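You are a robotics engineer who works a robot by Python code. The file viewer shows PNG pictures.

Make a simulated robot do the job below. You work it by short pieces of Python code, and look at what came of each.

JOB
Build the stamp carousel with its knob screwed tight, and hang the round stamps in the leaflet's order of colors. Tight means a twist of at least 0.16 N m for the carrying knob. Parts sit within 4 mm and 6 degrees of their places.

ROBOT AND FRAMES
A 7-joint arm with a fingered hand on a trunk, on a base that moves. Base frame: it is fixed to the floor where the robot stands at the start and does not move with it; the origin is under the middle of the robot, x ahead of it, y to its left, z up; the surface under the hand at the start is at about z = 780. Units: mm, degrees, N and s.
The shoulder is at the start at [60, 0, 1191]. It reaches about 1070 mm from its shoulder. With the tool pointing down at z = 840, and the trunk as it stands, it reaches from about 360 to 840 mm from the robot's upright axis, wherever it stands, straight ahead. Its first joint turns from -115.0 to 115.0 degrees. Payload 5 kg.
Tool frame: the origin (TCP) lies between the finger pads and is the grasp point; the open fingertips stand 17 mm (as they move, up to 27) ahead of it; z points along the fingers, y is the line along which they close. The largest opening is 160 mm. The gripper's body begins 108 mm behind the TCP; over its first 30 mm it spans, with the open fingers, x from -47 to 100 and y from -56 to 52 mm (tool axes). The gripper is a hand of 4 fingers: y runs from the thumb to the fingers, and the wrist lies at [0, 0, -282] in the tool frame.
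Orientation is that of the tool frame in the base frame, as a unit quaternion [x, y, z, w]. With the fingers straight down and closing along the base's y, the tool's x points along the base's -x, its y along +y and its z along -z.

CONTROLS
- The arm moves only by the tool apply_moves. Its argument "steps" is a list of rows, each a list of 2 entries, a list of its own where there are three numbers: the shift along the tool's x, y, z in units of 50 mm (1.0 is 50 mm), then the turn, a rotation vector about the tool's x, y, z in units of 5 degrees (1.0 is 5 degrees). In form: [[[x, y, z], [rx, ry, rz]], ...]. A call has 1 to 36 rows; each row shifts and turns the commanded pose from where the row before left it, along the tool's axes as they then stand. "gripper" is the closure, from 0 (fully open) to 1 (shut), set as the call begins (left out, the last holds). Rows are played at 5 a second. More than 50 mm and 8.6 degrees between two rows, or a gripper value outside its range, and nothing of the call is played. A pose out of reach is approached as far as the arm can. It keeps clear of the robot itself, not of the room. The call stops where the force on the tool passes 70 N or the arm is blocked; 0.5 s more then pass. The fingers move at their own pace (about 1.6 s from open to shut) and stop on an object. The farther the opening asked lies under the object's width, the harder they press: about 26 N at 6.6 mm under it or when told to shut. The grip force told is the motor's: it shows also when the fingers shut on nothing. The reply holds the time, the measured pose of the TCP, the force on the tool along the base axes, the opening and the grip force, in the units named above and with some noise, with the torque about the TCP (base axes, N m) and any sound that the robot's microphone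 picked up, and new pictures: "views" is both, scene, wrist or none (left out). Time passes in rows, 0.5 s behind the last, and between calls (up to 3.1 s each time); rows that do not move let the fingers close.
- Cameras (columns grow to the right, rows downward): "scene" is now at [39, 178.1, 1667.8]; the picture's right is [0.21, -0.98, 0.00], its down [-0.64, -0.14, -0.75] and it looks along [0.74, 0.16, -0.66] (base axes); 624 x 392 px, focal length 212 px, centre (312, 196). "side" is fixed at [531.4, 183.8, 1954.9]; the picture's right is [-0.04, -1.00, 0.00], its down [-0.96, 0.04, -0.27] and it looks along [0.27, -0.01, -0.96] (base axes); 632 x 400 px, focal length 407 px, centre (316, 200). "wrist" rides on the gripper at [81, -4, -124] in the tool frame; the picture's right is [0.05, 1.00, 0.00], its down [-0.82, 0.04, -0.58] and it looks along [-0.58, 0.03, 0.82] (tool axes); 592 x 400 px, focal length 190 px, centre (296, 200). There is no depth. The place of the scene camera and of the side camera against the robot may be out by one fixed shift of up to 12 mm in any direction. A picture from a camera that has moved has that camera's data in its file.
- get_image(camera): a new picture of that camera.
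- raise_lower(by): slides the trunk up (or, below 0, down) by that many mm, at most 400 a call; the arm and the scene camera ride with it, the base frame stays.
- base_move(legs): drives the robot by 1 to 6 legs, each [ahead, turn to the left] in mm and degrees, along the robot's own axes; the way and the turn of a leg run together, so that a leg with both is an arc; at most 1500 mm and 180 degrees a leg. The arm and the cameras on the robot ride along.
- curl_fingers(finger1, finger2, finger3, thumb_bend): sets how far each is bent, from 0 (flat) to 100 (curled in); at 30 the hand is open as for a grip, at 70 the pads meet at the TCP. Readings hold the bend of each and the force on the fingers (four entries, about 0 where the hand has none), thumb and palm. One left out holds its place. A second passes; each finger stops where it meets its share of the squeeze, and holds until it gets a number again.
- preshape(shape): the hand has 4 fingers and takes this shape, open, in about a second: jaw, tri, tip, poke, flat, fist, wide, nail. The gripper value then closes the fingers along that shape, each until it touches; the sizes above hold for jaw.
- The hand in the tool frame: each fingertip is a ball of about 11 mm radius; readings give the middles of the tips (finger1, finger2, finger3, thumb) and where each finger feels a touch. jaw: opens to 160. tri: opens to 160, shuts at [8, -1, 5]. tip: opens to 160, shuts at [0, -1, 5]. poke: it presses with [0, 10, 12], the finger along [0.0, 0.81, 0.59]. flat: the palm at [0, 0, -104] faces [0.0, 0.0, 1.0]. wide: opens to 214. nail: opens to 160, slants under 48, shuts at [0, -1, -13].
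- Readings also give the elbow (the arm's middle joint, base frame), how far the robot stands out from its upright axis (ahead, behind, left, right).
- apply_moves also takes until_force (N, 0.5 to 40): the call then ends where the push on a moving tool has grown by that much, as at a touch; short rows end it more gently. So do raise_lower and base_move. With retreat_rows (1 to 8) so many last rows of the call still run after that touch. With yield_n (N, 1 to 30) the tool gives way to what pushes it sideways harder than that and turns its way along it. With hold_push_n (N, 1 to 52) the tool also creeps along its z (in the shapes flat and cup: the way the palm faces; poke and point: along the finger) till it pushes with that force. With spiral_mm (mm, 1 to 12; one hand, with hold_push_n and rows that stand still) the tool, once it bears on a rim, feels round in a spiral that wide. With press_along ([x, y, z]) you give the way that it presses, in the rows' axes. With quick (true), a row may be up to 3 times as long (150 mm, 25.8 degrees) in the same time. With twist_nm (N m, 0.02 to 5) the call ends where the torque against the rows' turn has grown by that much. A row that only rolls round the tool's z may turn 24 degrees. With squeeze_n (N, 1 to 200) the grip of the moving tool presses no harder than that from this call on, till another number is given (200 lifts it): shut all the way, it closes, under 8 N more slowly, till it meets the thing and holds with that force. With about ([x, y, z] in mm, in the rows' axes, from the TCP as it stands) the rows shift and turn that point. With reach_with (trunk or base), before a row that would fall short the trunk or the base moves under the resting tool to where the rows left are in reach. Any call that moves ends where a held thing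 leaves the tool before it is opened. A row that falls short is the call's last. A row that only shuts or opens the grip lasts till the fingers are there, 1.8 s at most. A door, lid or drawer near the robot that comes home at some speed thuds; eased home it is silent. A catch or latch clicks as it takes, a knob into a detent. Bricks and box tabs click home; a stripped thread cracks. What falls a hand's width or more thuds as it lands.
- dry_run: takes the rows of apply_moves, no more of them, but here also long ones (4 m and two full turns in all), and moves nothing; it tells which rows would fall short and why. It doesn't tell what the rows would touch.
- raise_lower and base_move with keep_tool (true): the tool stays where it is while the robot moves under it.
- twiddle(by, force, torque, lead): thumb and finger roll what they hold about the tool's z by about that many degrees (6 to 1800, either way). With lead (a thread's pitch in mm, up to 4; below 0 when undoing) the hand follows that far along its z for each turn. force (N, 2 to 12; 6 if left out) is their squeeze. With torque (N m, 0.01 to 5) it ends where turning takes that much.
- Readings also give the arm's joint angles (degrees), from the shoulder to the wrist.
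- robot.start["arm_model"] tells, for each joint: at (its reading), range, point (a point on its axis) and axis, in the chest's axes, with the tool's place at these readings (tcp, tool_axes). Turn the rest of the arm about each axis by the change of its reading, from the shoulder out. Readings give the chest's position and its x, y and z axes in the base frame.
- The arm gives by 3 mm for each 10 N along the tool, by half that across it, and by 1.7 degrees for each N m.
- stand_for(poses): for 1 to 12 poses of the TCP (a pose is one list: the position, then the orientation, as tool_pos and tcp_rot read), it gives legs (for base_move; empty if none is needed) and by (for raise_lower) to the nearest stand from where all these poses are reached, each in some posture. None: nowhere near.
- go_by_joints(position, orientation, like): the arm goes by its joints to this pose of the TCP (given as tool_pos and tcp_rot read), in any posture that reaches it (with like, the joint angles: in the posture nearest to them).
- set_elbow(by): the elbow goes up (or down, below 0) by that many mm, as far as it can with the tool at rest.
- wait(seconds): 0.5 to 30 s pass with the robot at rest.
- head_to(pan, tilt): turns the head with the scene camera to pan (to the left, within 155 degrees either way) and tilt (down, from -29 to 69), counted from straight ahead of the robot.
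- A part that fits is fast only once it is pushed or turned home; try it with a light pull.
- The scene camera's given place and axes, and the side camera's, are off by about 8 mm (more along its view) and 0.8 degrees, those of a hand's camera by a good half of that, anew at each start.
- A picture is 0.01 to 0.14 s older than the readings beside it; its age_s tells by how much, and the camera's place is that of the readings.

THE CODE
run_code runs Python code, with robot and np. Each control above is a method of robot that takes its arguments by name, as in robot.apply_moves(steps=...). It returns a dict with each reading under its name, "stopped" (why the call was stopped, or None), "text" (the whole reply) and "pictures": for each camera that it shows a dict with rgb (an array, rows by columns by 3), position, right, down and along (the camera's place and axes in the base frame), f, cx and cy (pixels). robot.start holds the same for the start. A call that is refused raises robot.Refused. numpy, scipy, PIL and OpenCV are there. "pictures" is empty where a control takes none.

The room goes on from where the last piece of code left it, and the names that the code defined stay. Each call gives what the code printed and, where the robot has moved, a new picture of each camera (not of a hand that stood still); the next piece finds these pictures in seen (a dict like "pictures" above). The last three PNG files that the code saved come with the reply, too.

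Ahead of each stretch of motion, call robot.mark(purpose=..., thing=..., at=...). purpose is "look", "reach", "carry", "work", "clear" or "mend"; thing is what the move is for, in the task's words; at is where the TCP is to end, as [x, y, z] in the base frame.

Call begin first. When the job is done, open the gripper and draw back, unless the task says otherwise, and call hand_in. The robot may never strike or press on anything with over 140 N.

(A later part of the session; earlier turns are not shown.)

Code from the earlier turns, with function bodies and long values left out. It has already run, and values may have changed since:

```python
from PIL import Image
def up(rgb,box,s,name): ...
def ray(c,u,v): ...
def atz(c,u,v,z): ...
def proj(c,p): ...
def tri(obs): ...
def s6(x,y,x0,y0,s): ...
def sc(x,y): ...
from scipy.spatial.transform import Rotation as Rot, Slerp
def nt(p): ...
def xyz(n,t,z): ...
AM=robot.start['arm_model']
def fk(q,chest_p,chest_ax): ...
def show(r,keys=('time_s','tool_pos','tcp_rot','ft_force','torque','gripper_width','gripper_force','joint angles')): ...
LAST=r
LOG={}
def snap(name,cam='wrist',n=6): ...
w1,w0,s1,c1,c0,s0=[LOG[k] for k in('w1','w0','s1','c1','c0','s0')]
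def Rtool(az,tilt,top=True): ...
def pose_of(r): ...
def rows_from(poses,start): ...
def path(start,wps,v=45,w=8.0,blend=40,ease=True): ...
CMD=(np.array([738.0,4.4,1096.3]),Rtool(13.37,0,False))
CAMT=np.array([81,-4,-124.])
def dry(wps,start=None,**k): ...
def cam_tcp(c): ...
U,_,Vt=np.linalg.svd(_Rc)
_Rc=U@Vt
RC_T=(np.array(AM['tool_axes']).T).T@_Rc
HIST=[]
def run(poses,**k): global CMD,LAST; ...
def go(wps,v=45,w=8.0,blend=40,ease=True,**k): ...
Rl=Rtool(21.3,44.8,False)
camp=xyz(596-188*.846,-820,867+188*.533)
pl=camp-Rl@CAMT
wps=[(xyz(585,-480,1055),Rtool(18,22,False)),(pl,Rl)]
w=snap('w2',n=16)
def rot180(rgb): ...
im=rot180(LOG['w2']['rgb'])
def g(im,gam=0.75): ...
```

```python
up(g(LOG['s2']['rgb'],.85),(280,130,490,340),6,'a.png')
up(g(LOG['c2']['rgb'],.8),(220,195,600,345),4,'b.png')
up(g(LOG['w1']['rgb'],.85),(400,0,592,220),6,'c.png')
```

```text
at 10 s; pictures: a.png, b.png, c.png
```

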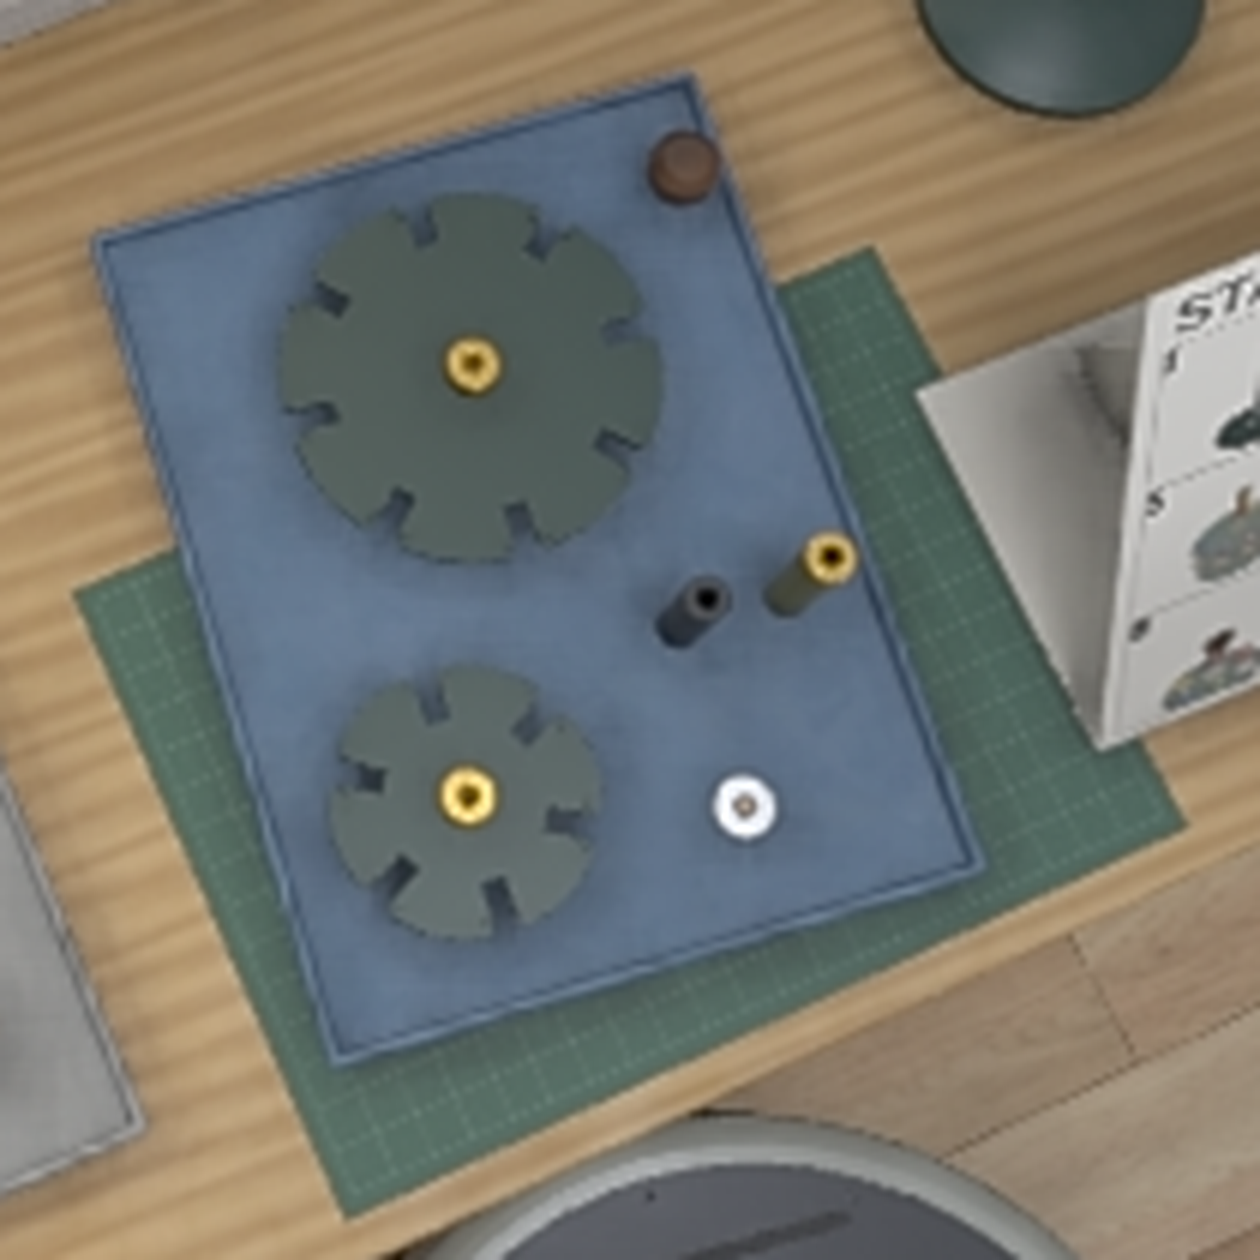

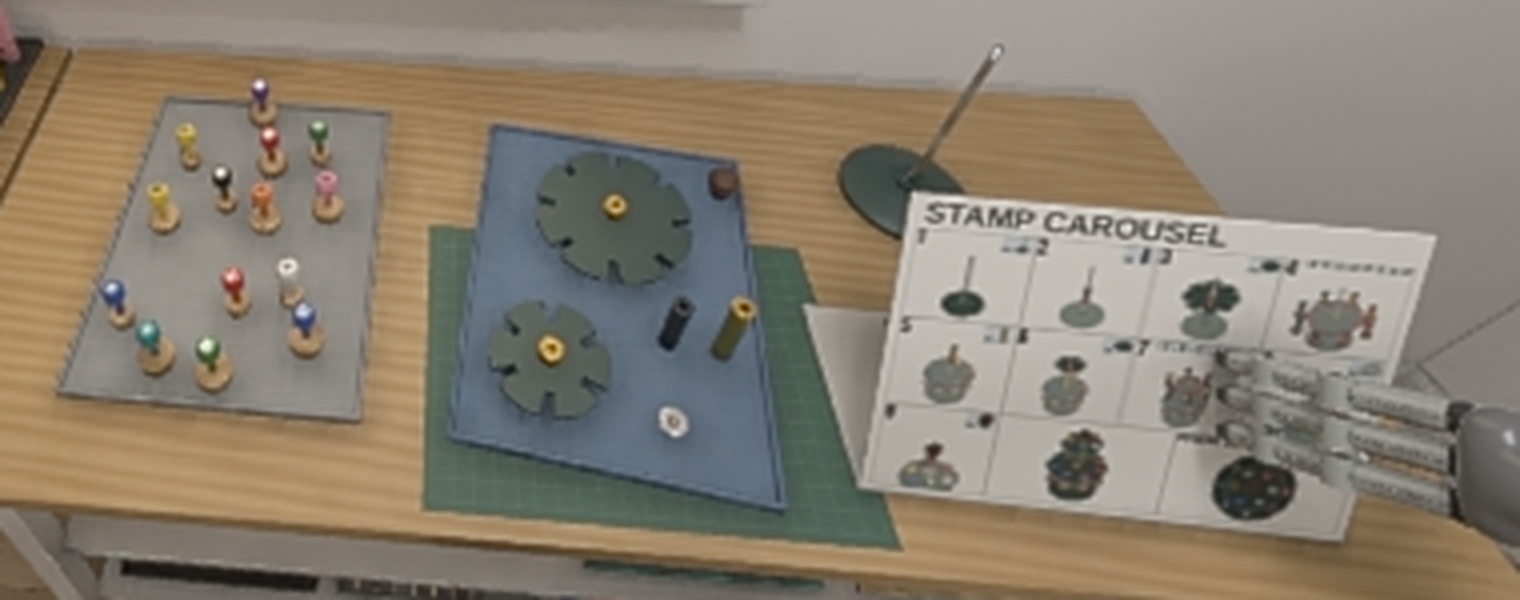

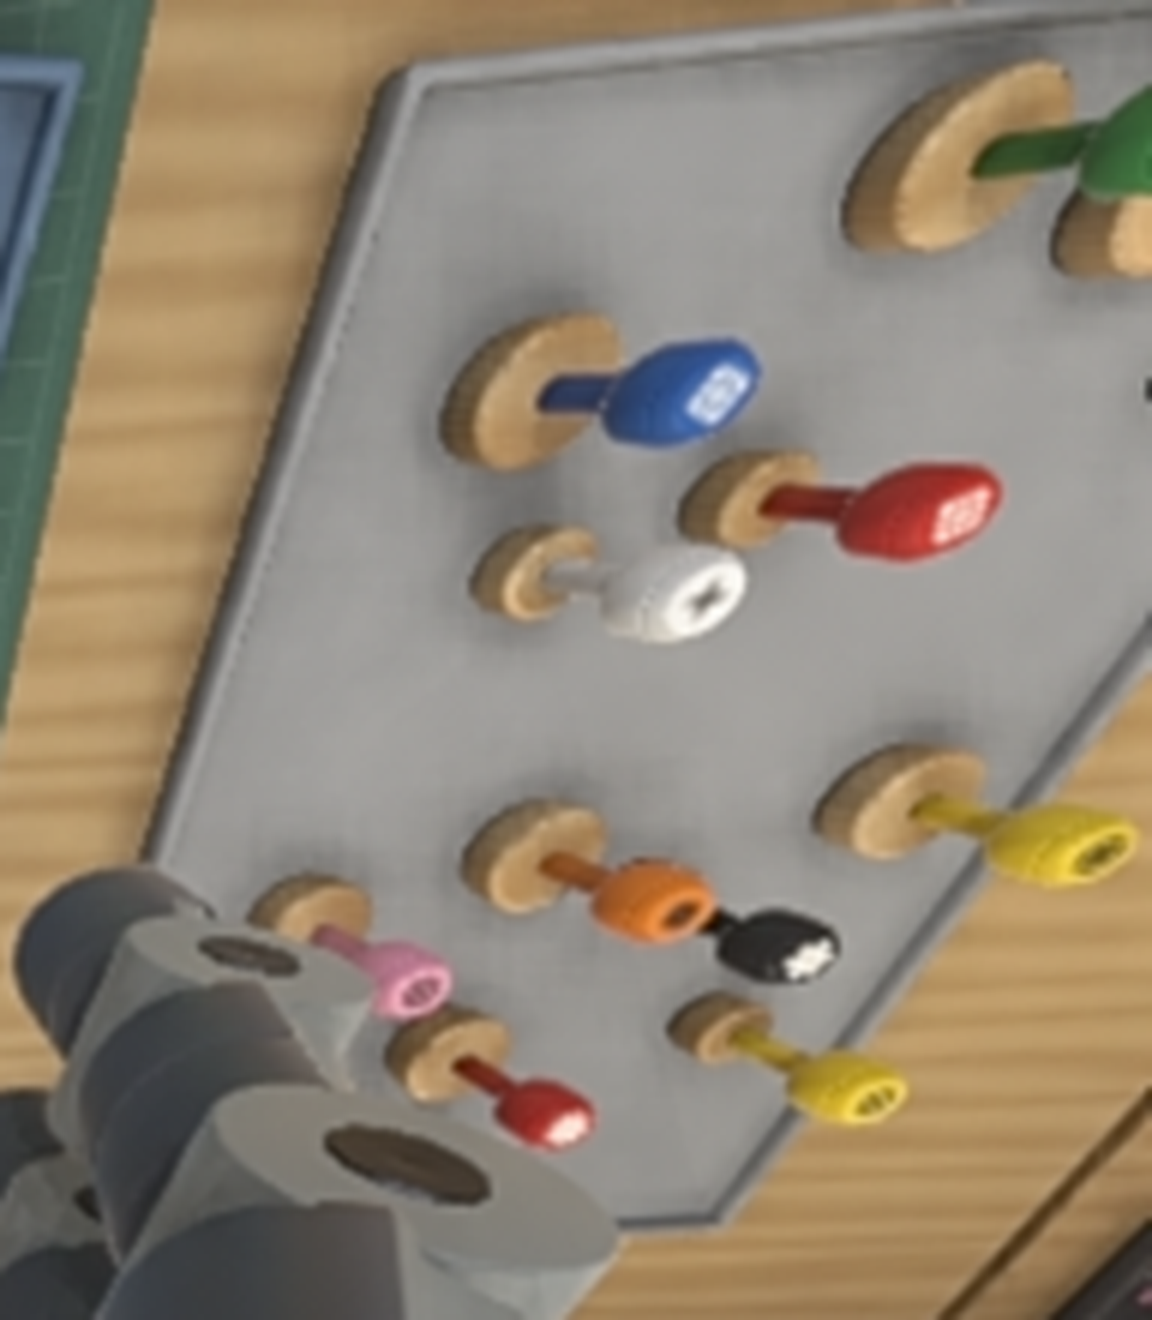

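```python
from scipy.optimize import least_squares
OBS={}
def add(view,x0,y0,s,**pts):
    for k,(x,y) in pts.items(): OBS[(view,k)]=(x0+x/s,y0+y/s)
add('s2',280,130,6,btFL=(334,1067),btFR=(987,868),btBL=(91,237),btBR=(694,72),matFL=(347,1219),matFR=(1187,825),matBL=(73,595),matBR=(873,245),footBL=(917,393),lfBL=(1101,751),lfTL=(1147,298),small=(468,796),big=(473,364),dark=(707,597),brass=(830,557),washer=(744,805),gtFR=(146,1129))
add('s2',140,175,6,purple=(315,203),greenS=(539,252),redB=(431,340),pink=(642,396),yellowS=(207,438),black=(379,510),orange=(505,504),yellowB=(251,635),white=(683,667),redS=(570,755),blueB=(775,751),blueS=(318,929),teal=(465,974),greenB=(615,938),gtBL=(52,299),gtBR=(661,57),gtFL=(326,1149))
add('s2',420,100,6,lfTR=(1237,106),lfBR=(1025,607));add('s2',420,65,10,rod=(692,172))
add('w1',200,0,6,btFL=(1282,63),btBR=(270,1254),btBL=(938,1273),matBR=(106,1024),matBL=(1162,931),footBL=(81,845),small=(886,483),big=(624,1061),dark=(456,680),brass=(252,685),washer=(467,300))
add('w1',0,0,4.5,lfBL=(796,132),lfTL=(516,825),rod=(450,1304),tabBR=(435,1143))
add('w1',400,0,6,blueB=(719,394),redS=(961,519),white=(706,597),yellowB=(1102,854),orange=(683,913),black=(811,961),pink=(420,990),redB=(569,1128),yellowS=(876,1100),gtFR=(408,67),gtBL=(722,1224))
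add('w0',190,30,3.6,small=(472,481),big=(419,714),dark=(294,614),brass=(207,644),washer=(267,445),btFL=(611,277),btBL=(611,768),btFR=(88,383),btBR=(276,809),matFL=(630,128),matBL=(679,600),matBR=(182,728),footBL=(151,665),greenB=(1196,209),teal=(1354,185),blueB=(963,368),redS=(1126,379),white=(997,440),yellowB=(1295,489),orange=(1050,560),black=(1141,566),yellowS=(1216,614),gtFR=(775,234))
add('w0',0,140,5,lfBL=(969,86),lfBR=(317,293),lfTR=(53,923))
add('w2',592,400,-2.6,lfTL=(72,247),lfTR=(919,263))
add('c2',220,195,4,btFL=(448,438),btFR=(785,511),btBL=(491,125),btBR=(737,161),matFL=(423,508),matFR=(902,549),matBL=(430,226),matBR=(797,251),footBL=(804,304),lfBL=(858,487),lfTL=(912,191),lfTR=(1437,236),lfBR=(1342,541),small=(551,349),big=(615,205),dark=(684,304),brass=(742,307),washer=(673,421),rod=(998,47),gtFL=(57,393),gtFR=(359,420),gtBL=(166,98),gtBR=(390,113),tabBR=(1132,99),purple=(260,86),greenS=(318,128),redB=(269,134),pink=(326,178),yellowS=(186,131),black=(222,173),orange=(261,190),yellowB=(158,191),white=(288,266),redS=(232,275),blueB=(304,312),blueS=(113,288),teal=(148,329),greenB=(208,346))
add('c0',200,180,4.5,btFL=(668,420),btFR=(990,413),btBL=(623,125),matFL=(665,491),matFR=(1090,422),matBL=(592,231),small=(746,316),dark=(861,251),brass=(918,238),washer=(872,360),gtFL=(251,470),gtFR=(578,429),gtBL=(270,157),gtBR=(516,132),lfBL=(1044,380),lfTL=(1058,96),tabBR=(1180,10),purple=(383,122),greenS=(457,151),redB=(408,169),pink=(483,202),yellowS=(317,180),black=(370,214),orange=(420,222),yellowB=(306,244),white=(470,290),redS=(416,311),blueB=(502,329),blueS=(291,347),teal=(346,379),greenB=(413,382))
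def camR(c):
    Rc=np.stack([c['right'],c['down'],c['along']],1);U,_,Vt=np.linalg.svd(Rc);return U@Vt
CAL={k:np.zeros(8) for k in 'wsc'}   # rot(3,deg), trans(3), k1, f scale
VN={}
def model(view,cal=None,vn=None):
    c=LOG[view];a=CAL[view[0]] if cal is None else cal
    b=VN.get(view,np.zeros(6)) if vn is None else vn
    R0=camR(c);R=R0@Rot.from_rotvec(np.radians(a[:3]+b[:3])).as_matrix()
    return np.array(c['position'])+R0@(a[3:6]+b[3:6]),R,c['f']*(1+a[7]),c['cx'],c['cy'],a[6]
def pj(m,p):
    o,R,f,cx,cy,k=m;q=(np.asarray(p,float)-o)@R;x=q[...,:2]/q[...,2:3]
    x=x*(1+k*(x**2).sum(-1,keepdims=True));return x*f+[cx,cy]
def uray(m,u,v):
    o,R,f,cx,cy,k=m;xd=(np.array([u,v])-[cx,cy])/f;x=xd.copy()
    for _ in range(20):x=xd/(1+k*(x@x))
    d=R@np.array([x[0],x[1],1]);return o,d/np.linalg.norm(d)
def onz(m,u,v,z):
    o,d=uray(m,u,v);return o+d*(z-o[2])/d[2]
def tri2(obs):
    A=np.zeros((3,3));b=np.zeros(3)
    for vw,u,v in obs:
        o,d=uray(model(vw),u,v);M=np.eye(3)-np.outer(d,d);A+=M;b+=M@o
    p=np.linalg.solve(A,b);return p
PT={}
STAMPS=['redB','orange','yellowB','greenB','teal','blueB','purple','pink','white','redS','black','yellowS','blueS','greenS']
SAMEZ=[['matFL','matFR','matBL','matBR'],['btFL','btFR','btBL','btBR'],['gtFL','gtFR','gtBL','gtBR'],STAMPS[:8],STAMPS[8:]]
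def BA(sk=0.05,sf=0.01,verbose=True):
    views=sorted({v for v,k in OBS});names=sorted({k for v,k in OBS if sum(1 for a,b in OBS if b==k)>1})
    for k in names:
        if k not in PT: PT[k]=tri2([(v,*OBS[(v,kk)]) for v,kk in OBS if kk==k])
    x0=np.concatenate([CAL[k] for k in 'wsc']+[VN.get(v,np.zeros(6)) for v in views]+[PT[k] for k in names])
    idx={v:[i for i,k in enumerate(names) if (v,k) in OBS] for v in views}
    uv={v:np.array([OBS[(v,names[i])] for i in idx[v]]).reshape(-1,2) for v in views}
    pri={'w':np.array([.5]*3+[4]*3+[sk,sf]),'s':np.array([.8]*3+[10]*3+[sk,sf]),'c':np.array([.8]*3+[10]*3+[sk,sf])}
    def res(x,split=False):
        cal={k:x[8*i:8*i+8] for i,k in enumerate('wsc')};X=x[24+6*len(views):].reshape(-1,3);out=[];d={}
        for i,v in enumerate(views):
            vn=x[24+6*i:30+6*i];e=pj(model(v,cal[v[0]],vn),X[idx[v]])-uv[v];d[v]=e
            out+= [e.ravel()/0.35,vn/np.array([.12]*3+[.7]*3)]
        for k in cal: out.append(cal[k]/pri[k])
        for gr in SAMEZ:
            ii=[names.index(k) for k in gr if k in names]
            if ii: out.append((X[ii,2]-X[ii,2].mean())/0.7)
        return d if split else np.concatenate(out)
    sol=least_squares(res,x0,loss='soft_l1',f_scale=2,x_scale='jac');x=sol.x
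    for i,k in enumerate('wsc'):CAL[k]=x[8*i:8*i+8]
    for i,v in enumerate(views):VN[v]=x[24+6*i:30+6*i]
    for k,p in zip(names,x[24+6*len(views):].reshape(-1,3)):PT[k]=p
    sd=np.sqrt(np.diag(np.linalg.inv(sol.jac.T@sol.jac)))
    if verbose:
        print('cost',sol.cost)
        for i,k in enumerate('wsc'):print(k,CAL[k],'+-',sd[8*i:8*i+8])
        for v,e in res(x,True).items():
            if len(e):print(v,'rms',np.sqrt((e**2).mean()).round(2),VN[v].round(2),[(names[i],ee.round(1).tolist()) for i,ee in zip(idx[v],e) if np.abs(ee).max()>1])
BA()
for k,p in PT.items():print(k,p.round(1),nt(p).round())
```

```text
cost 47.60694003790972
w [-0.208 -0.244  0.01  -1.633 -1.66   0.319  0.002 -0.   ] +- [0.181 0.151 0.187 3.129 2.416 2.768 0.001 0.004]
s [-0.585 -0.279  0.21  -3.386  1.152  5.554  0.001  0.004] +- [0.271 0.247 0.23  4.914 4.331 7.087 0.006 0.007]
c [ 0.011 -0.812 -0.073 -6.294  3.248 -3.621  0.002 -0.002] +- [0.192 0.209 0.203 4.121 3.697 5.741 0.003 0.006]
c0 rms 0.19 [-0.02 -0.01 -0.04  0.06 -0.09  0.14] []
c2 rms 0.22 [ 0.02 -0.    0.04 -0.08  0.11 -0.16] []
s2 rms 0.15 [-0.01 -0.01  0.   -0.02  0.01  0.03] []
w0 rms 0.22 [-0.13 -0.02 -0.01 -0.02 -0.17 -0.03] []
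w1 rms 0.15 [ 0.1   0.04  0.04 -0.01  0.15 -0.08] []
w2 rms 0.03 [ 0.01 -0.04 -0.03 -0.02 -0.03  0.12] []
big [862.1  57.2 817.8] [ 824. -260.  818.]
black [675.8 490.3 854.4] [808. 211. 854.]
blueB [563.5 314.3 854.5] [639.  88. 855.]
blueS [497.9 510.  854.1] [649. 294. 854.]
brass [747.7 -88.4 880.7] [ 664. -354.  881.]
btBL [942.2 240.4 793.3] [ 965. -118.  793.]
btBR [1019.1  -67.7  793.2] [ 925. -433.  793.]
btFL [538.6 140.2 793.2] [553. -65. 793.]
btFR [ 614.9 -167.5  793.1] [ 512. -379.  793.]
dark [734.9 -35.7 862.5] [ 672. -300.  862.]
footBL [ 847.4 -163.6  786.8] [ 730. -460.  787.]
greenB [489.  383.  854.2] [595. 179. 854.]
greenS [789.9 420.7 854. ] [889. 105. 854.]
gtBL [790.4 669.7 789.3] [980. 337. 789.]
gtBR [902.2 374.9 789.2] [977.  22. 789.]
gtFL [402.2 521.8 789.1] [564. 340. 789.]
gtFR [514.  226.6 789.3] [561.  24. 789.]
lfBL [ 668.3 -228.4  789.5] [ 540. -456.  790.]
lfBR [ 810.6 -621.4  789.1] [ 530. -873.  789.]
lfTL [ 812.  -178.3 1043.6] [ 692. -461. 1044.]
lfTR [ 952.5 -571.8 1045.7] [ 680. -879. 1046.]
matBL [764.1 253.6 781.8] [804. -41. 782.]
matBR [ 925.4 -151.5  781.4] [ 807. -477.  781.]
matFL [471.2 136.9 781.8] [489. -44. 782.]
matFR [ 632.8 -267.7  781.7] [ 492. -479.  782.]
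orange [675.1 433.3 854.3] [786. 158. 854.]
pink [721.6 372.8 854.2] [808.  85. 854.]
purple [817.7 523.9 854.3] [952. 191. 854.]
redB [751.3 469.2 854.3] [870. 164. 854.]
redS [566.1 404.1 853.8] [674. 171. 854.]
rod [1065.2 -261.7 1038.6] [ 897. -631. 1039.]
small [655.4  73.4 820.4] [ 637. -170.  820.]
tabBR [1378.6 -545.7  784. ] [ 1086. -1009.   784.]
teal [476.8 446.8 854.4] [606. 243. 854.]
washer [647.9 -57.5 797.5] [ 583. -289.  798.]
white [600.9 354.9 854.4] [689. 112. 854.]
yellowB [622.2 544.3 853.8] [777. 281. 854.]
yellowS [710.7 567.5 853.6] [868. 271. 854.]
at 10 s; pictures: none, as the robot has not moved
```

```python
BA(sk=1e-4,sf=1e-4,verbose=False)
RNG=np.array(AM['range'])
CHP=np.array([200.,-139.5,1190.5]);_a=np.radians(13.37);CHA=[[np.cos(_a),np.sin(_a),0],[-np.sin(_a),np.cos(_a),0],[0,0,1]]
def ik(p,R,q0,j3=0,lim=False):
    def f(q):
        a,B,_=fk(q,CHP,CHA)
        return np.concatenate([(a-p),300*Rot.from_matrix(B.T@R).as_rotvec(),[(q[2]-j3)*0.05]])
    s=least_squares(f,np.array(q0,float));return s.x,np.linalg.norm(s.fun[:6]),fk(s.x,CHP,CHA)[2]
q0=[0,45,0,70,0,50,100]
for nm,p,R in [('pick dark',[735,-36,848],Rtool(-55,50)),('rod top',[1065,-262,1110],Rtool(-55,50)),('rod seat',[1065,-262,866],Rtool(-55,50)),
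  ('big pick',[862,57,812],Rtool(-30,48)),('purple',[818,524,845],Rtool(50,32)),('greenB',[489,383,845],Rtool(50,32)),('greenB',[489,383,845],Rtool(10,32)),('slot',[1065-80*.7,-262+80*.7,915],Rtool(-45,32)),('slot',[1065-80*.9,-262+80*.42,915],Rtool(-25,32))]:
    for j3 in (0,):
        q,e,pts=ik(np.array(p,float),R,q0,j3);print(nm,q.round(),round(e,1),'elbow',nt(pts[3]).round(),'wrist',nt(pts[5]).round())
print(LAST['elbow'],LAST['chest position'])
```

```text
pick dark [-24.  51.   0. 118. -95.  60. 239.] 0.0 elbow [ 507. -123. 1406.] wrist [ 621.  -91. 1029.]
rod top [ 10.  47.  -0.  68. -74.  59. 166.] 0.0 elbow [ 492. -307. 1423.] wrist [ 846. -421. 1291.]
rod seat [ 10.  69.  -0.  65. -88.  50. 193.] 0.0 elbow [ 552. -326. 1293.] wrist [ 846. -421. 1047.]
big pick [ -21.   58.   -0.  103. -111.   50.  232.] 0.0 elbow [ 536. -133. 1361.] wrist [ 693.  -97. 1000.]
purple [-36.  69.  -0.  60.  -4.  23.  82.] 0.0 elbow [ 526.  -36. 1295.] wrist [ 822.  119. 1084.]
greenB [-58.  41.  -0. 125.  40. -23.  81.] 0.0 elbow [ 378.    6. 1456.] wrist [ 464.  107. 1084.]
greenB [-67.  46.   0. 112. -82.  37. 218.] 0.0 elbow [ 352.   50. 1433.] wrist [ 448.  208. 1084.]
slot [ 11.  53.   0.  80. -56.  38. 164.] 0.0 elbow [ 508. -319. 1394.] wrist [ 805. -422. 1154.]
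slot [ 17.  47.   0.  91. -50.  18. 148.] 0.0 elbow [ 477. -343. 1423.] wrist [ 739. -466. 1154.]
[315.5, -494.3, 1298.6] [200.1, -137.7, 1192.2]
at 10 s; pictures: none, as the robot has not moved
```

```python
pd=PT['dark'].copy()
Rd=Rtool(-55,35,False)
gd=np.array([pd[0],pd[1],846.])
pre=gd-Rd@np.array([0,-1,5.])-Rd[:,2]*95
robot.mark(purpose='reach',thing='dark sleeve',at=(gd-Rd@np.array([0,-1,5.])).round().tolist())
r=robot.preshape(shape='tip');LAST=r
print(r['text'])
wps=[(xyz(560,-640,1010),Rtool(10,40,False)),(xyz(585,-400,1030),Rtool(-20,35,False)),(pre,Rd)]
print(nt(pre))
r=dry(wps)
```

```text
time_s: 11.1
tool_pos: [837.5, -548.6, 935.2]
tcp_rot: [-0.17, 0.909, 0.069, 0.375]
ft_force: [-0.8, 0.0, -0.3]
torque: [0.01, -0.03, 0.02]
gripper_width: 160.1
gripper_force: 0.1
shape: tip
bend: [3.0, 30.0, 3.0, 26.0]
finger forces: [0.1, 0.1, 0.0, 0.0, 0.0, 0.0]
fingertips: [[29.1, 121.2, -11.8], [0.8, 90.2, 6.0], [-29.5, 121.8, -12.1], [-0.1, -93.0, 4.3]]
joint angles: [99.6, 71.0, 58.2, 83.2, -26.5, 39.1, -170.3]
elbow: [315.1, -494.2, 1301.7]
trunk travel left (down, up): [-800.0, 190.0]
robot x, y, heading: [199.0, -140.4, 13.3]
stands out: [561.0, 302.0, 345.0, 654.0]
chest position: [200.3, -137.7, 1192.2]
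chest axes: [[0.9732, 0.2301, 0.0], [-0.2301, 0.9732, 0.0002], [0.0001, -0.0002, 1.0]]
head pan, tilt: [12.3, 41.0]
[ 660.457 -244.294  927.915]
16 rows
would fall short: row 10 (row 10: joint 4 at its end (1 is at the shoulder); short by 21.0 mm and 3.0 degrees; another posture of the arm reaches the last pose; with reach_with the robot looks for a place from which the rows are in reach)
fingertips at the last pose, as now bent (base frame): [[787.0, 109.0, 921.0], [780.0, 62.0, 924.0], [815.0, 69.0, 956.0], [630.0, -42.0, 925.0]]
at 11 s; pictures: scene, wrist, side
```

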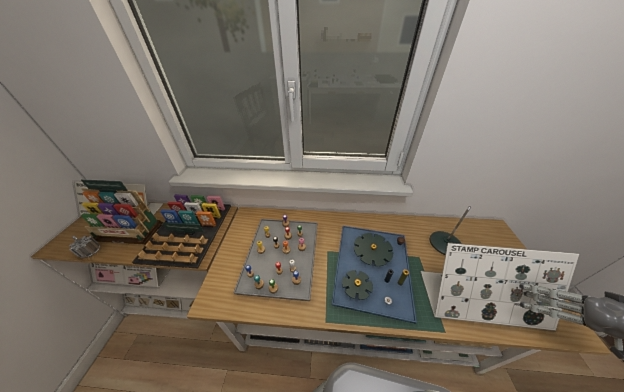

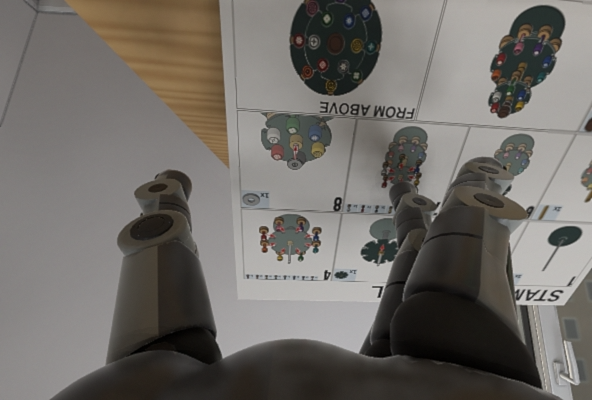

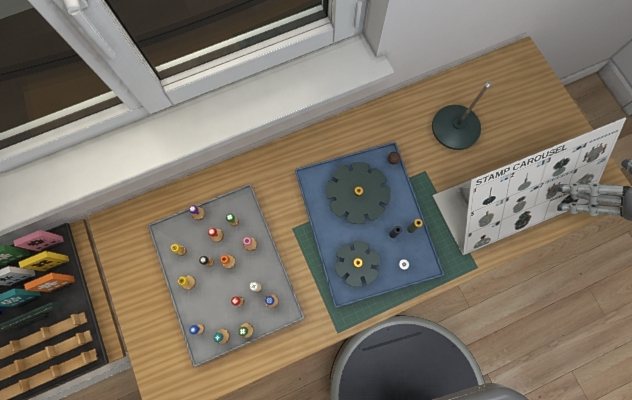

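```python
wps=[(xyz(595,-660,1045),Rtool(15,22,False)),(xyz(650,-400,1075),Rtool(-22,10,False)),(pre,Rd)]
r=dry(wps)
# clearance model: spheres on the hand against the leaflet (a slab) and upright cylinders
def hand_spheres(op=40):
    h=op/2+11
    S_=[([0,h,5],11),([0,-h-1,4],11),([29,121,-12],12),([-29,121,-12],12)]
    for s_,x in((1,0),(-1,0)):
        S_+=[([x,s_*(h+12),-20],14),([x,s_*(h*.6+34),-50],15),([x,s_*48,-85],16)]
    for x in(29,-29): S_+=[([x,106,-35],15),([x,82,-60],15),([x,58,-88],16)]
    S_+=[([0,0,-150],52),([0,0,-200],50),([0,0,-250],52),([0,0,-282],55),([86,-4,-132],19),([60,-4,-150],14)]
    return np.array([a for a,b in S_],float),np.array([b for a,b in S_],float)
def d_leaf(Q):
    o=PT['lfBL'];u=PT['lfBR']-o;v=PT['lfTL']-o
    a=np.clip((Q-o)@u/(u@u),0,1);b=np.clip((Q-o)@v/(v@v),0,1)
    return np.linalg.norm(Q-o-a[:,None]*u-b[:,None]*v,axis=1)
def d_cyl(Q,top,rad):
    dr=np.maximum(np.linalg.norm(Q[:,:2]-top[:2],axis=1)-rad,0);dz=np.maximum(Q[:,2]-top[2],0)
    return np.hypot(dr,dz)
def clear(poses,op=40,cyl={}):
    Sx,Sr=hand_spheres(op);best={}
    for i,(p,R) in enumerate(poses):
        Q=p+Sx@R.T
        D={'leaf':d_leaf(Q)-Sr,'rod':d_cyl(Q,PT['rod'],5)-Sr}
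        for k,(t,rad) in cyl.items():D[k]=d_cyl(Q,np.array(t,float),rad)-Sr
        for k,d in D.items():
            if k not in best or d.min()<best[k][0]:best[k]=(round(float(d.min())),i,int(d.argmin()))
    return {k:v for k,v in best.items() if v[0]<60}
print(clear(path(CMD,wps),160,{'brass':(PT['brass'],13),'dark':(PT['dark'],11)}))
```

```text
17 rows
every row is in reach
fingertips at the last pose, as now bent (base frame): [[787.0, 109.0, 921.0], [780.0, 62.0, 924.0], [815.0, 68.0, 956.0], [630.0, -42.0, 925.0]]
{'leaf': (24, 0, 0)}
at 11 s; pictures: scene, wrist, side
```

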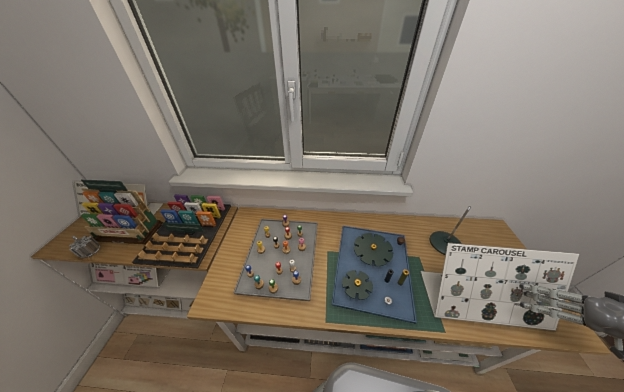

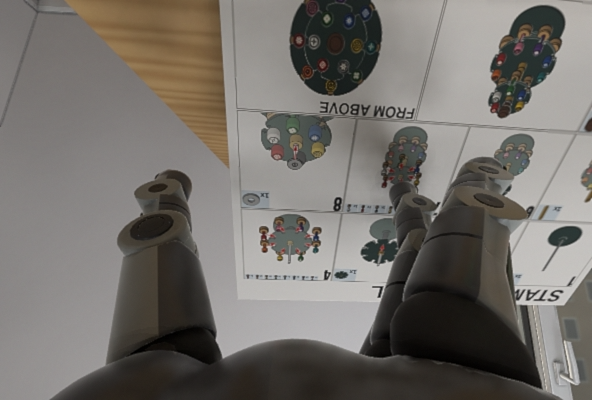

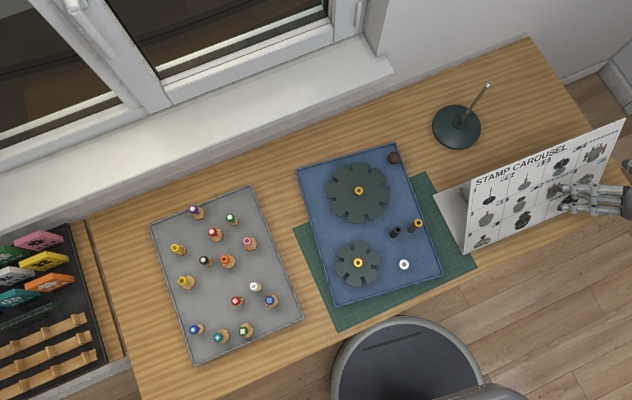

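```python
r=go(wps,gripper=0.7)
print(r['fingertips'],r['elbow'])
w=snap('w3',n=10)
print(cam_tcp(w)[0]-CMD[0])
up(rot180(g(w['rgb'],.85)),(0,0,592,400),2.6,'a.png')
```

```text
err [0.2 2.7 2.7] 0.49 stopped: None | time_s=15.1 tool_pos=[704.3, 15.0, 930.6] tcp_rot=[0.442, 0.844, -0.142, 0.268] ft_force=[0.2, 0.4, 0.8] torque=[0.01, 0.0, 0.01] gripper_width=47.2 gripper_force=0.0 joint angles=[-5.1, 34.5, 22.0, 121.7, -83.6, 62.3, 40.6]
   extra {"joints allow a turn about the tool's z of": [130.0, -210.0]}
[[29.1, 121.2, -11.8], [0.1, 34.7, 6.8], [-29.5, 121.8, -12.1], [-0.3, -37.6, 4.0]] [489.0, -28.2, 1489.1]
[0.318 2.742 1.924]
at 15 s; pictures: scene, wrist, side, a.png
```

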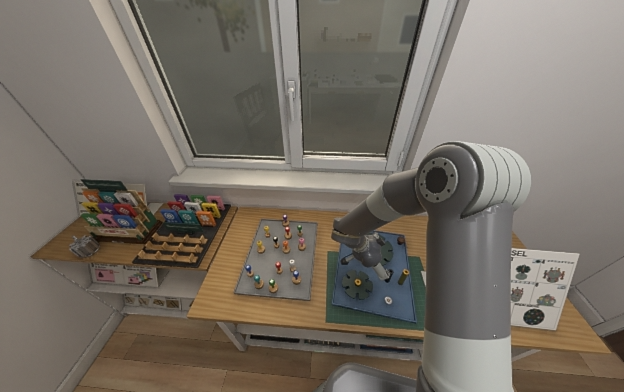

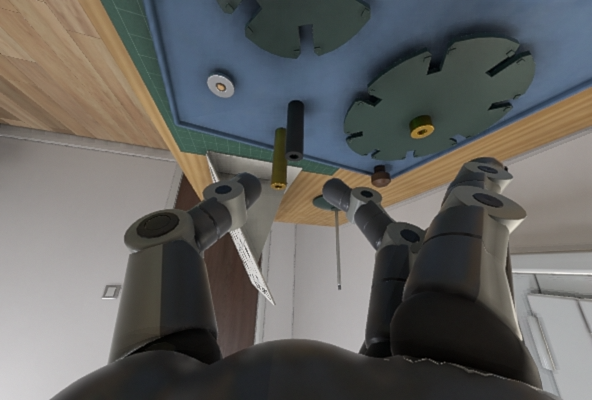

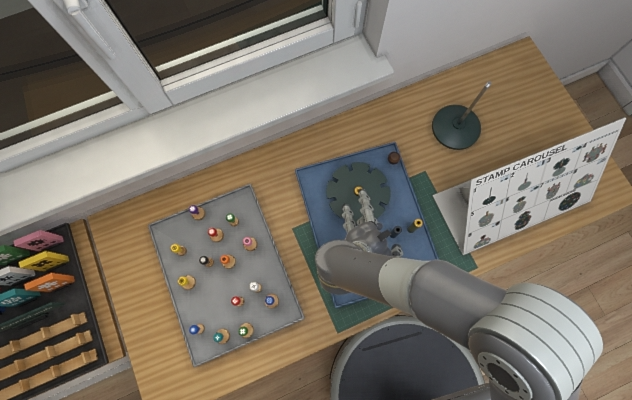

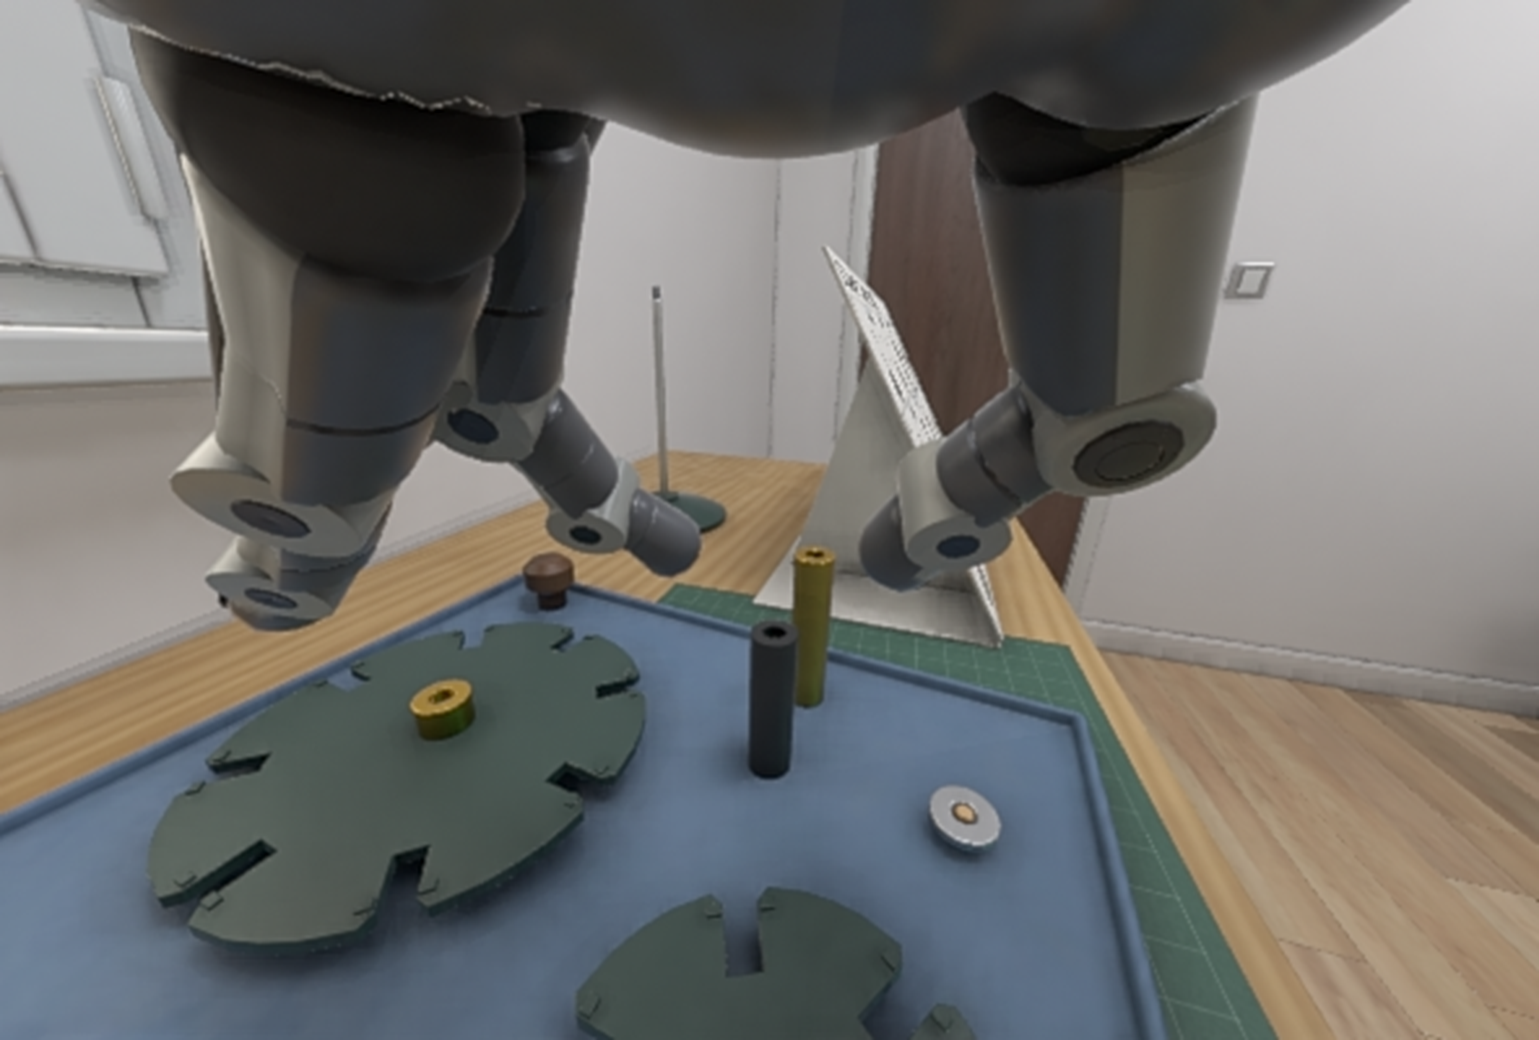

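```python
print(cam_tcp(seen['wrist'])[0]-CMD[0])
from PIL import ImageDraw
def vw(view,box,s,name,gam=.8,marks=(),curves=(),flip=True,grid=10):
    """crop in original pixel coords; wrist views are turned upright, with original coords on the ticks"""
    im=Image.fromarray(g(LOG[view]['rgb'],gam).astype(np.uint8)).crop(box);W_,H_=int(im.width*s),int(im.height*s)
    im=im.resize((W_,H_),Image.BICUBIC);fl=flip and view[0]=='w'
    if fl: im=im.rotate(180)
    d=ImageDraw.Draw(im)
    def m(u,v):
        x,y=(u-box[0])*s,(v-box[1])*s
        return (W_-x,H_-y) if fl else (x,y)
    for u in range(-(-box[0]//grid)*grid,box[2]+1,grid):
        x=m(u,0)[0];d.line([(x,0),(x,8)],fill='yellow');d.text((x+2,8),str(u),fill='yellow')
    for v in range(-(-box[1]//grid)*grid,box[3]+1,grid):
        y=m(0,v)[1];d.line([(0,y),(8,y)],fill='yellow');d.text((10,y-5),str(v),fill='yellow')
    for u,v in marks:
        x,y=m(u,v);d.line([(x-5,y),(x+5,y)],fill='red');d.line([(x,y-5),(x,y+5)],fill='red')
    for cv in curves:
        for u,v in cv:
            x,y=m(u,v);d.ellipse([x-1,y-1,x+1,y+1],fill='magenta')
    im.save(name)
def circ(c,r,n=48,ax=None):
    a=np.linspace(0,2*np.pi,n,endpoint=False)
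    if ax is None: e1,e2=np.array([1,0,0.]),np.array([0,1,0.])
    else:
        ax=ax/np.linalg.norm(ax);e1=np.cross(ax,[0.3,0.5,0.1]);e1/=np.linalg.norm(e1);e2=np.cross(ax,e1)
    return np.array(c)+r*(np.cos(a)[:,None]*e1+np.sin(a)[:,None]*e2)
def ball(m,c,r):
    d=np.array(c)-m[0];L=np.linalg.norm(d)
    return pj(m,circ(np.array(c)-d*(r/L)**2,r*np.sqrt(1-(r/L)**2),40,d))
def tips_world(view):
    p,R=cam_tcp(LOG[view]);return p+np.array(LOG[view]['read']['fingertips'])@R.T
add('w3',592,400,-2.6,big=(442,696),dark=(774,632),brass=(815,555),washer=(964,814),rod=(656,287),lfTL=(823,246),lfBL=(1000,647),footBL=(754,602),matBR=(676,584),matFR=(1068,646),btFR=(1085,711))
BA(sk=1e-4,sf=1e-4)
m=model('w3');tw=tips_world('w3')
vw('w3',(215,90,365,215),9,'a.png',marks=[pj(m,PT[k]) for k in('dark','brass','washer')],curves=[ball(m,tw[1],11),ball(m,tw[3],11)])
vw('w3',(335,20,545,195),6.5,'b.png',marks=[pj(m,PT[k]) for k in('big',)])
for k in('dark','brass','big','small','washer','rod'):print(k,PT[k])
```

```text
[0.318 2.742 1.924]
cost 69.67021690650179
w [-0.416 -0.146  0.039  1.09  -2.583  1.836  0.     0.   ] +- [0.129 0.137 0.129 1.49  1.917 1.499 0.    0.   ]
s [-0.388 -0.376  0.203 -4.832  5.388 11.024 -0.     0.   ] +- [0.207 0.205 0.193 3.627 3.369 3.042 0.    0.   ]
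c [ 0.129 -0.924 -0.027 -7.019  4.802 -3.336  0.    -0.   ] +- [0.168 0.188 0.155 3.109 3.132 2.889 0.    0.   ]
c0 rms 0.23 [-0.04 -0.01 -0.03  0.03 -0.08  0.03] []
c2 rms 0.24 [ 0.04 -0.01  0.02 -0.06  0.1  -0.04] []
s2 rms 0.17 [-0.01 -0.01  0.   -0.02  0.03  0.05] []
w0 rms 0.24 [-0.07 -0.    0.02 -0.09 -0.34 -0.14] []
w1 rms 0.21 [ 0.1   0.04  0.03  0.07  0.39 -0.17] []
w2 rms 0.04 [ 0.03 -0.03 -0.04  0.07 -0.11  0.16] []
w3 rms 0.3 [-0.08 -0.02 -0.01 -0.01 -0.01  0.2 ] []
dark [735.497 -31.952 861.454]
brass [748.48  -84.974 878.392]
big [861.16   60.771 820.363]
small [655.897  76.886 819.885]
washer [648.401 -53.767 796.957]
rod [1064.4   -257.767 1038.584]
at 15 s; pictures: a.png, b.png
```

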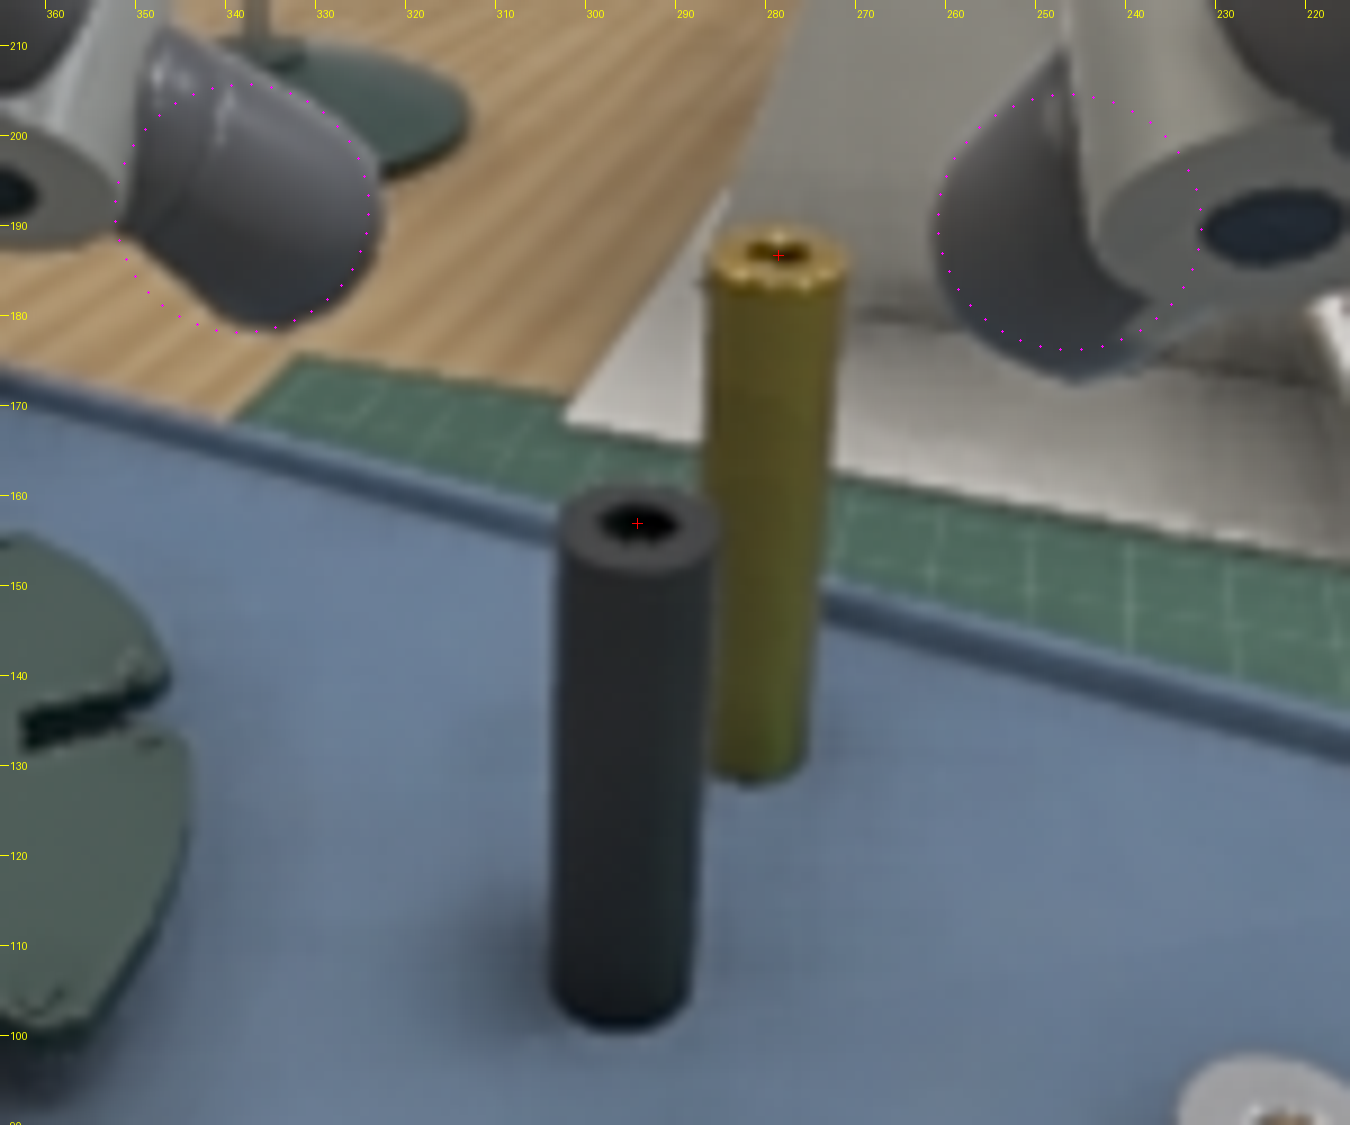

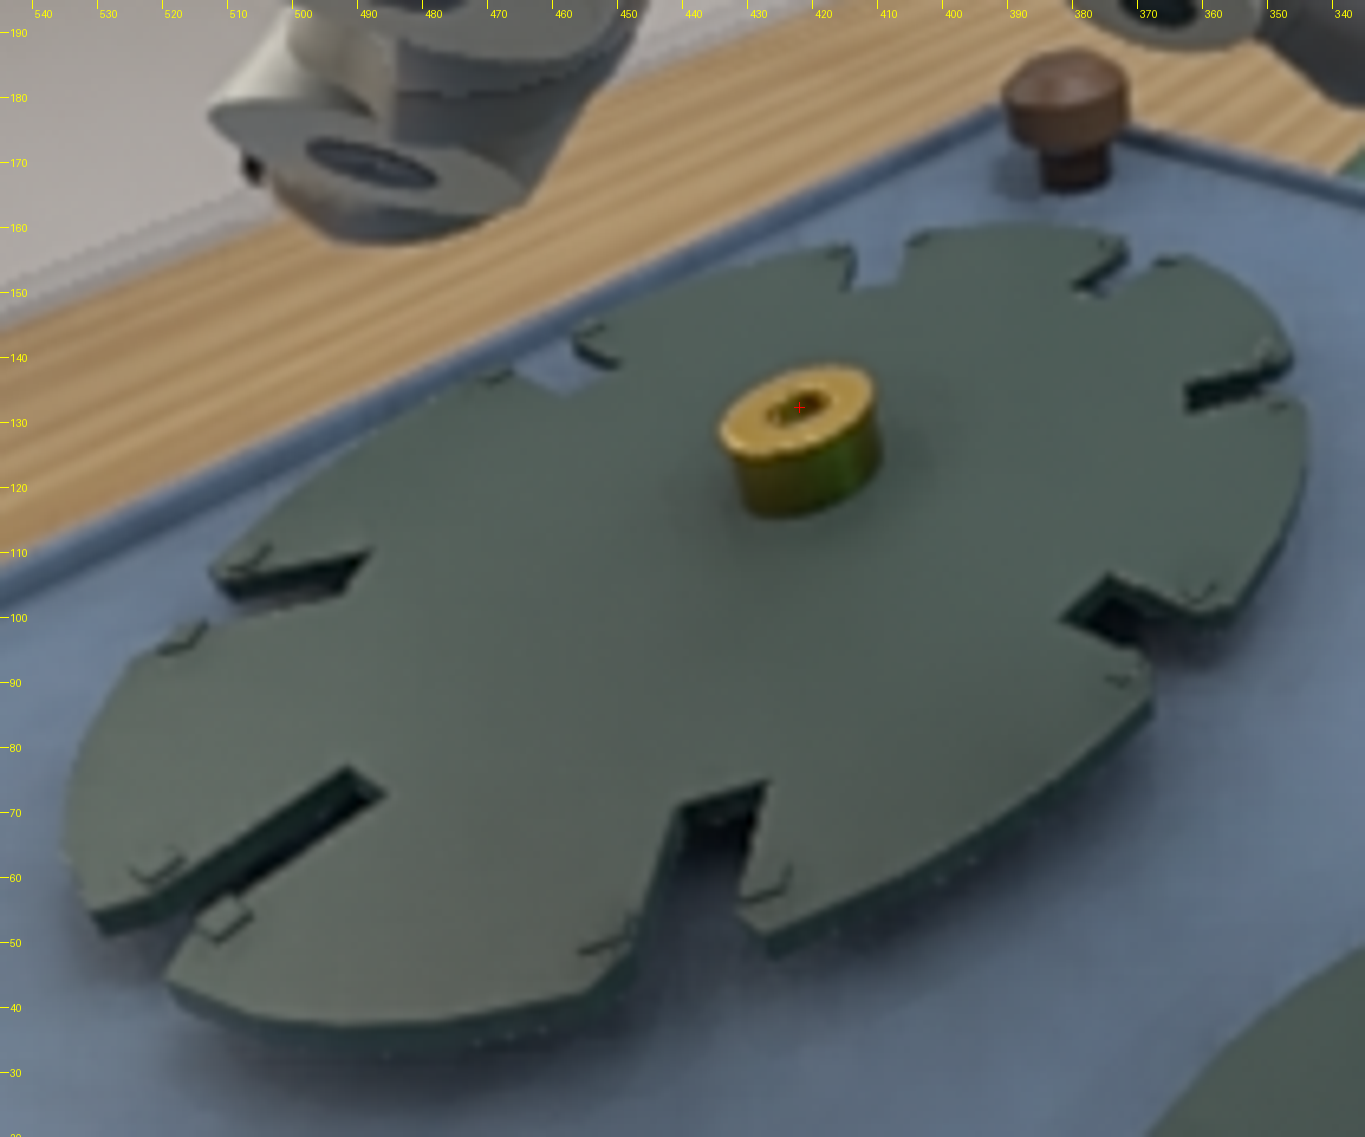

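```python
GP=np.array([0,-1.3,5.3])
def anchor(view=None):
    global CMD
    c=LOG[view] if view else robot.get_image(camera='wrist')['pictures']['wrist']
    CMD=cam_tcp(c);return CMD
anchor('w3')
gd=np.array([PT['dark'][0],PT['dark'][1],846.]);tg=gd-Rd@GP
r=go([(tg,Rd)],v=30)
w=snap('w4',n=10);print(cam_tcp(w)[0]-CMD[0],np.degrees(Rot.from_matrix(cam_tcp(w)[1]@CMD[1].T).as_rotvec()))
m=model('w4');tw=tips_world('w4')
vw('w4',(225,100,365,250),8,'a.png',marks=[pj(m,PT[k]) for k in('dark','brass')],curves=[pj(m,circ(PT['dark'],11)),pj(m,circ([*PT['dark'][:2],785.5],11))])
```

```text
err [-0.3  0.1 -1.8] 0.38 stopped: None | time_s=16.6 tool_pos=[734.5, -28.6, 848.5] tcp_rot=[0.439, 0.847, -0.136, 0.267] ft_force=[-0.5, -0.3, -0.7] torque=[0.0, -0.05, 0.0] gripper_width=47.2 gripper_force=0.1 joint angles=[-2.6, 44.9, 16.4, 119.9, -94.9, 54.4, 51.1]
   extra {"joints allow a turn about the tool's z of": [120.0, -220.0]}
[-1.062  0.285 -1.589] [0.195 0.039 0.138]
at 17 s; pictures: scene, wrist, side, a.png
```

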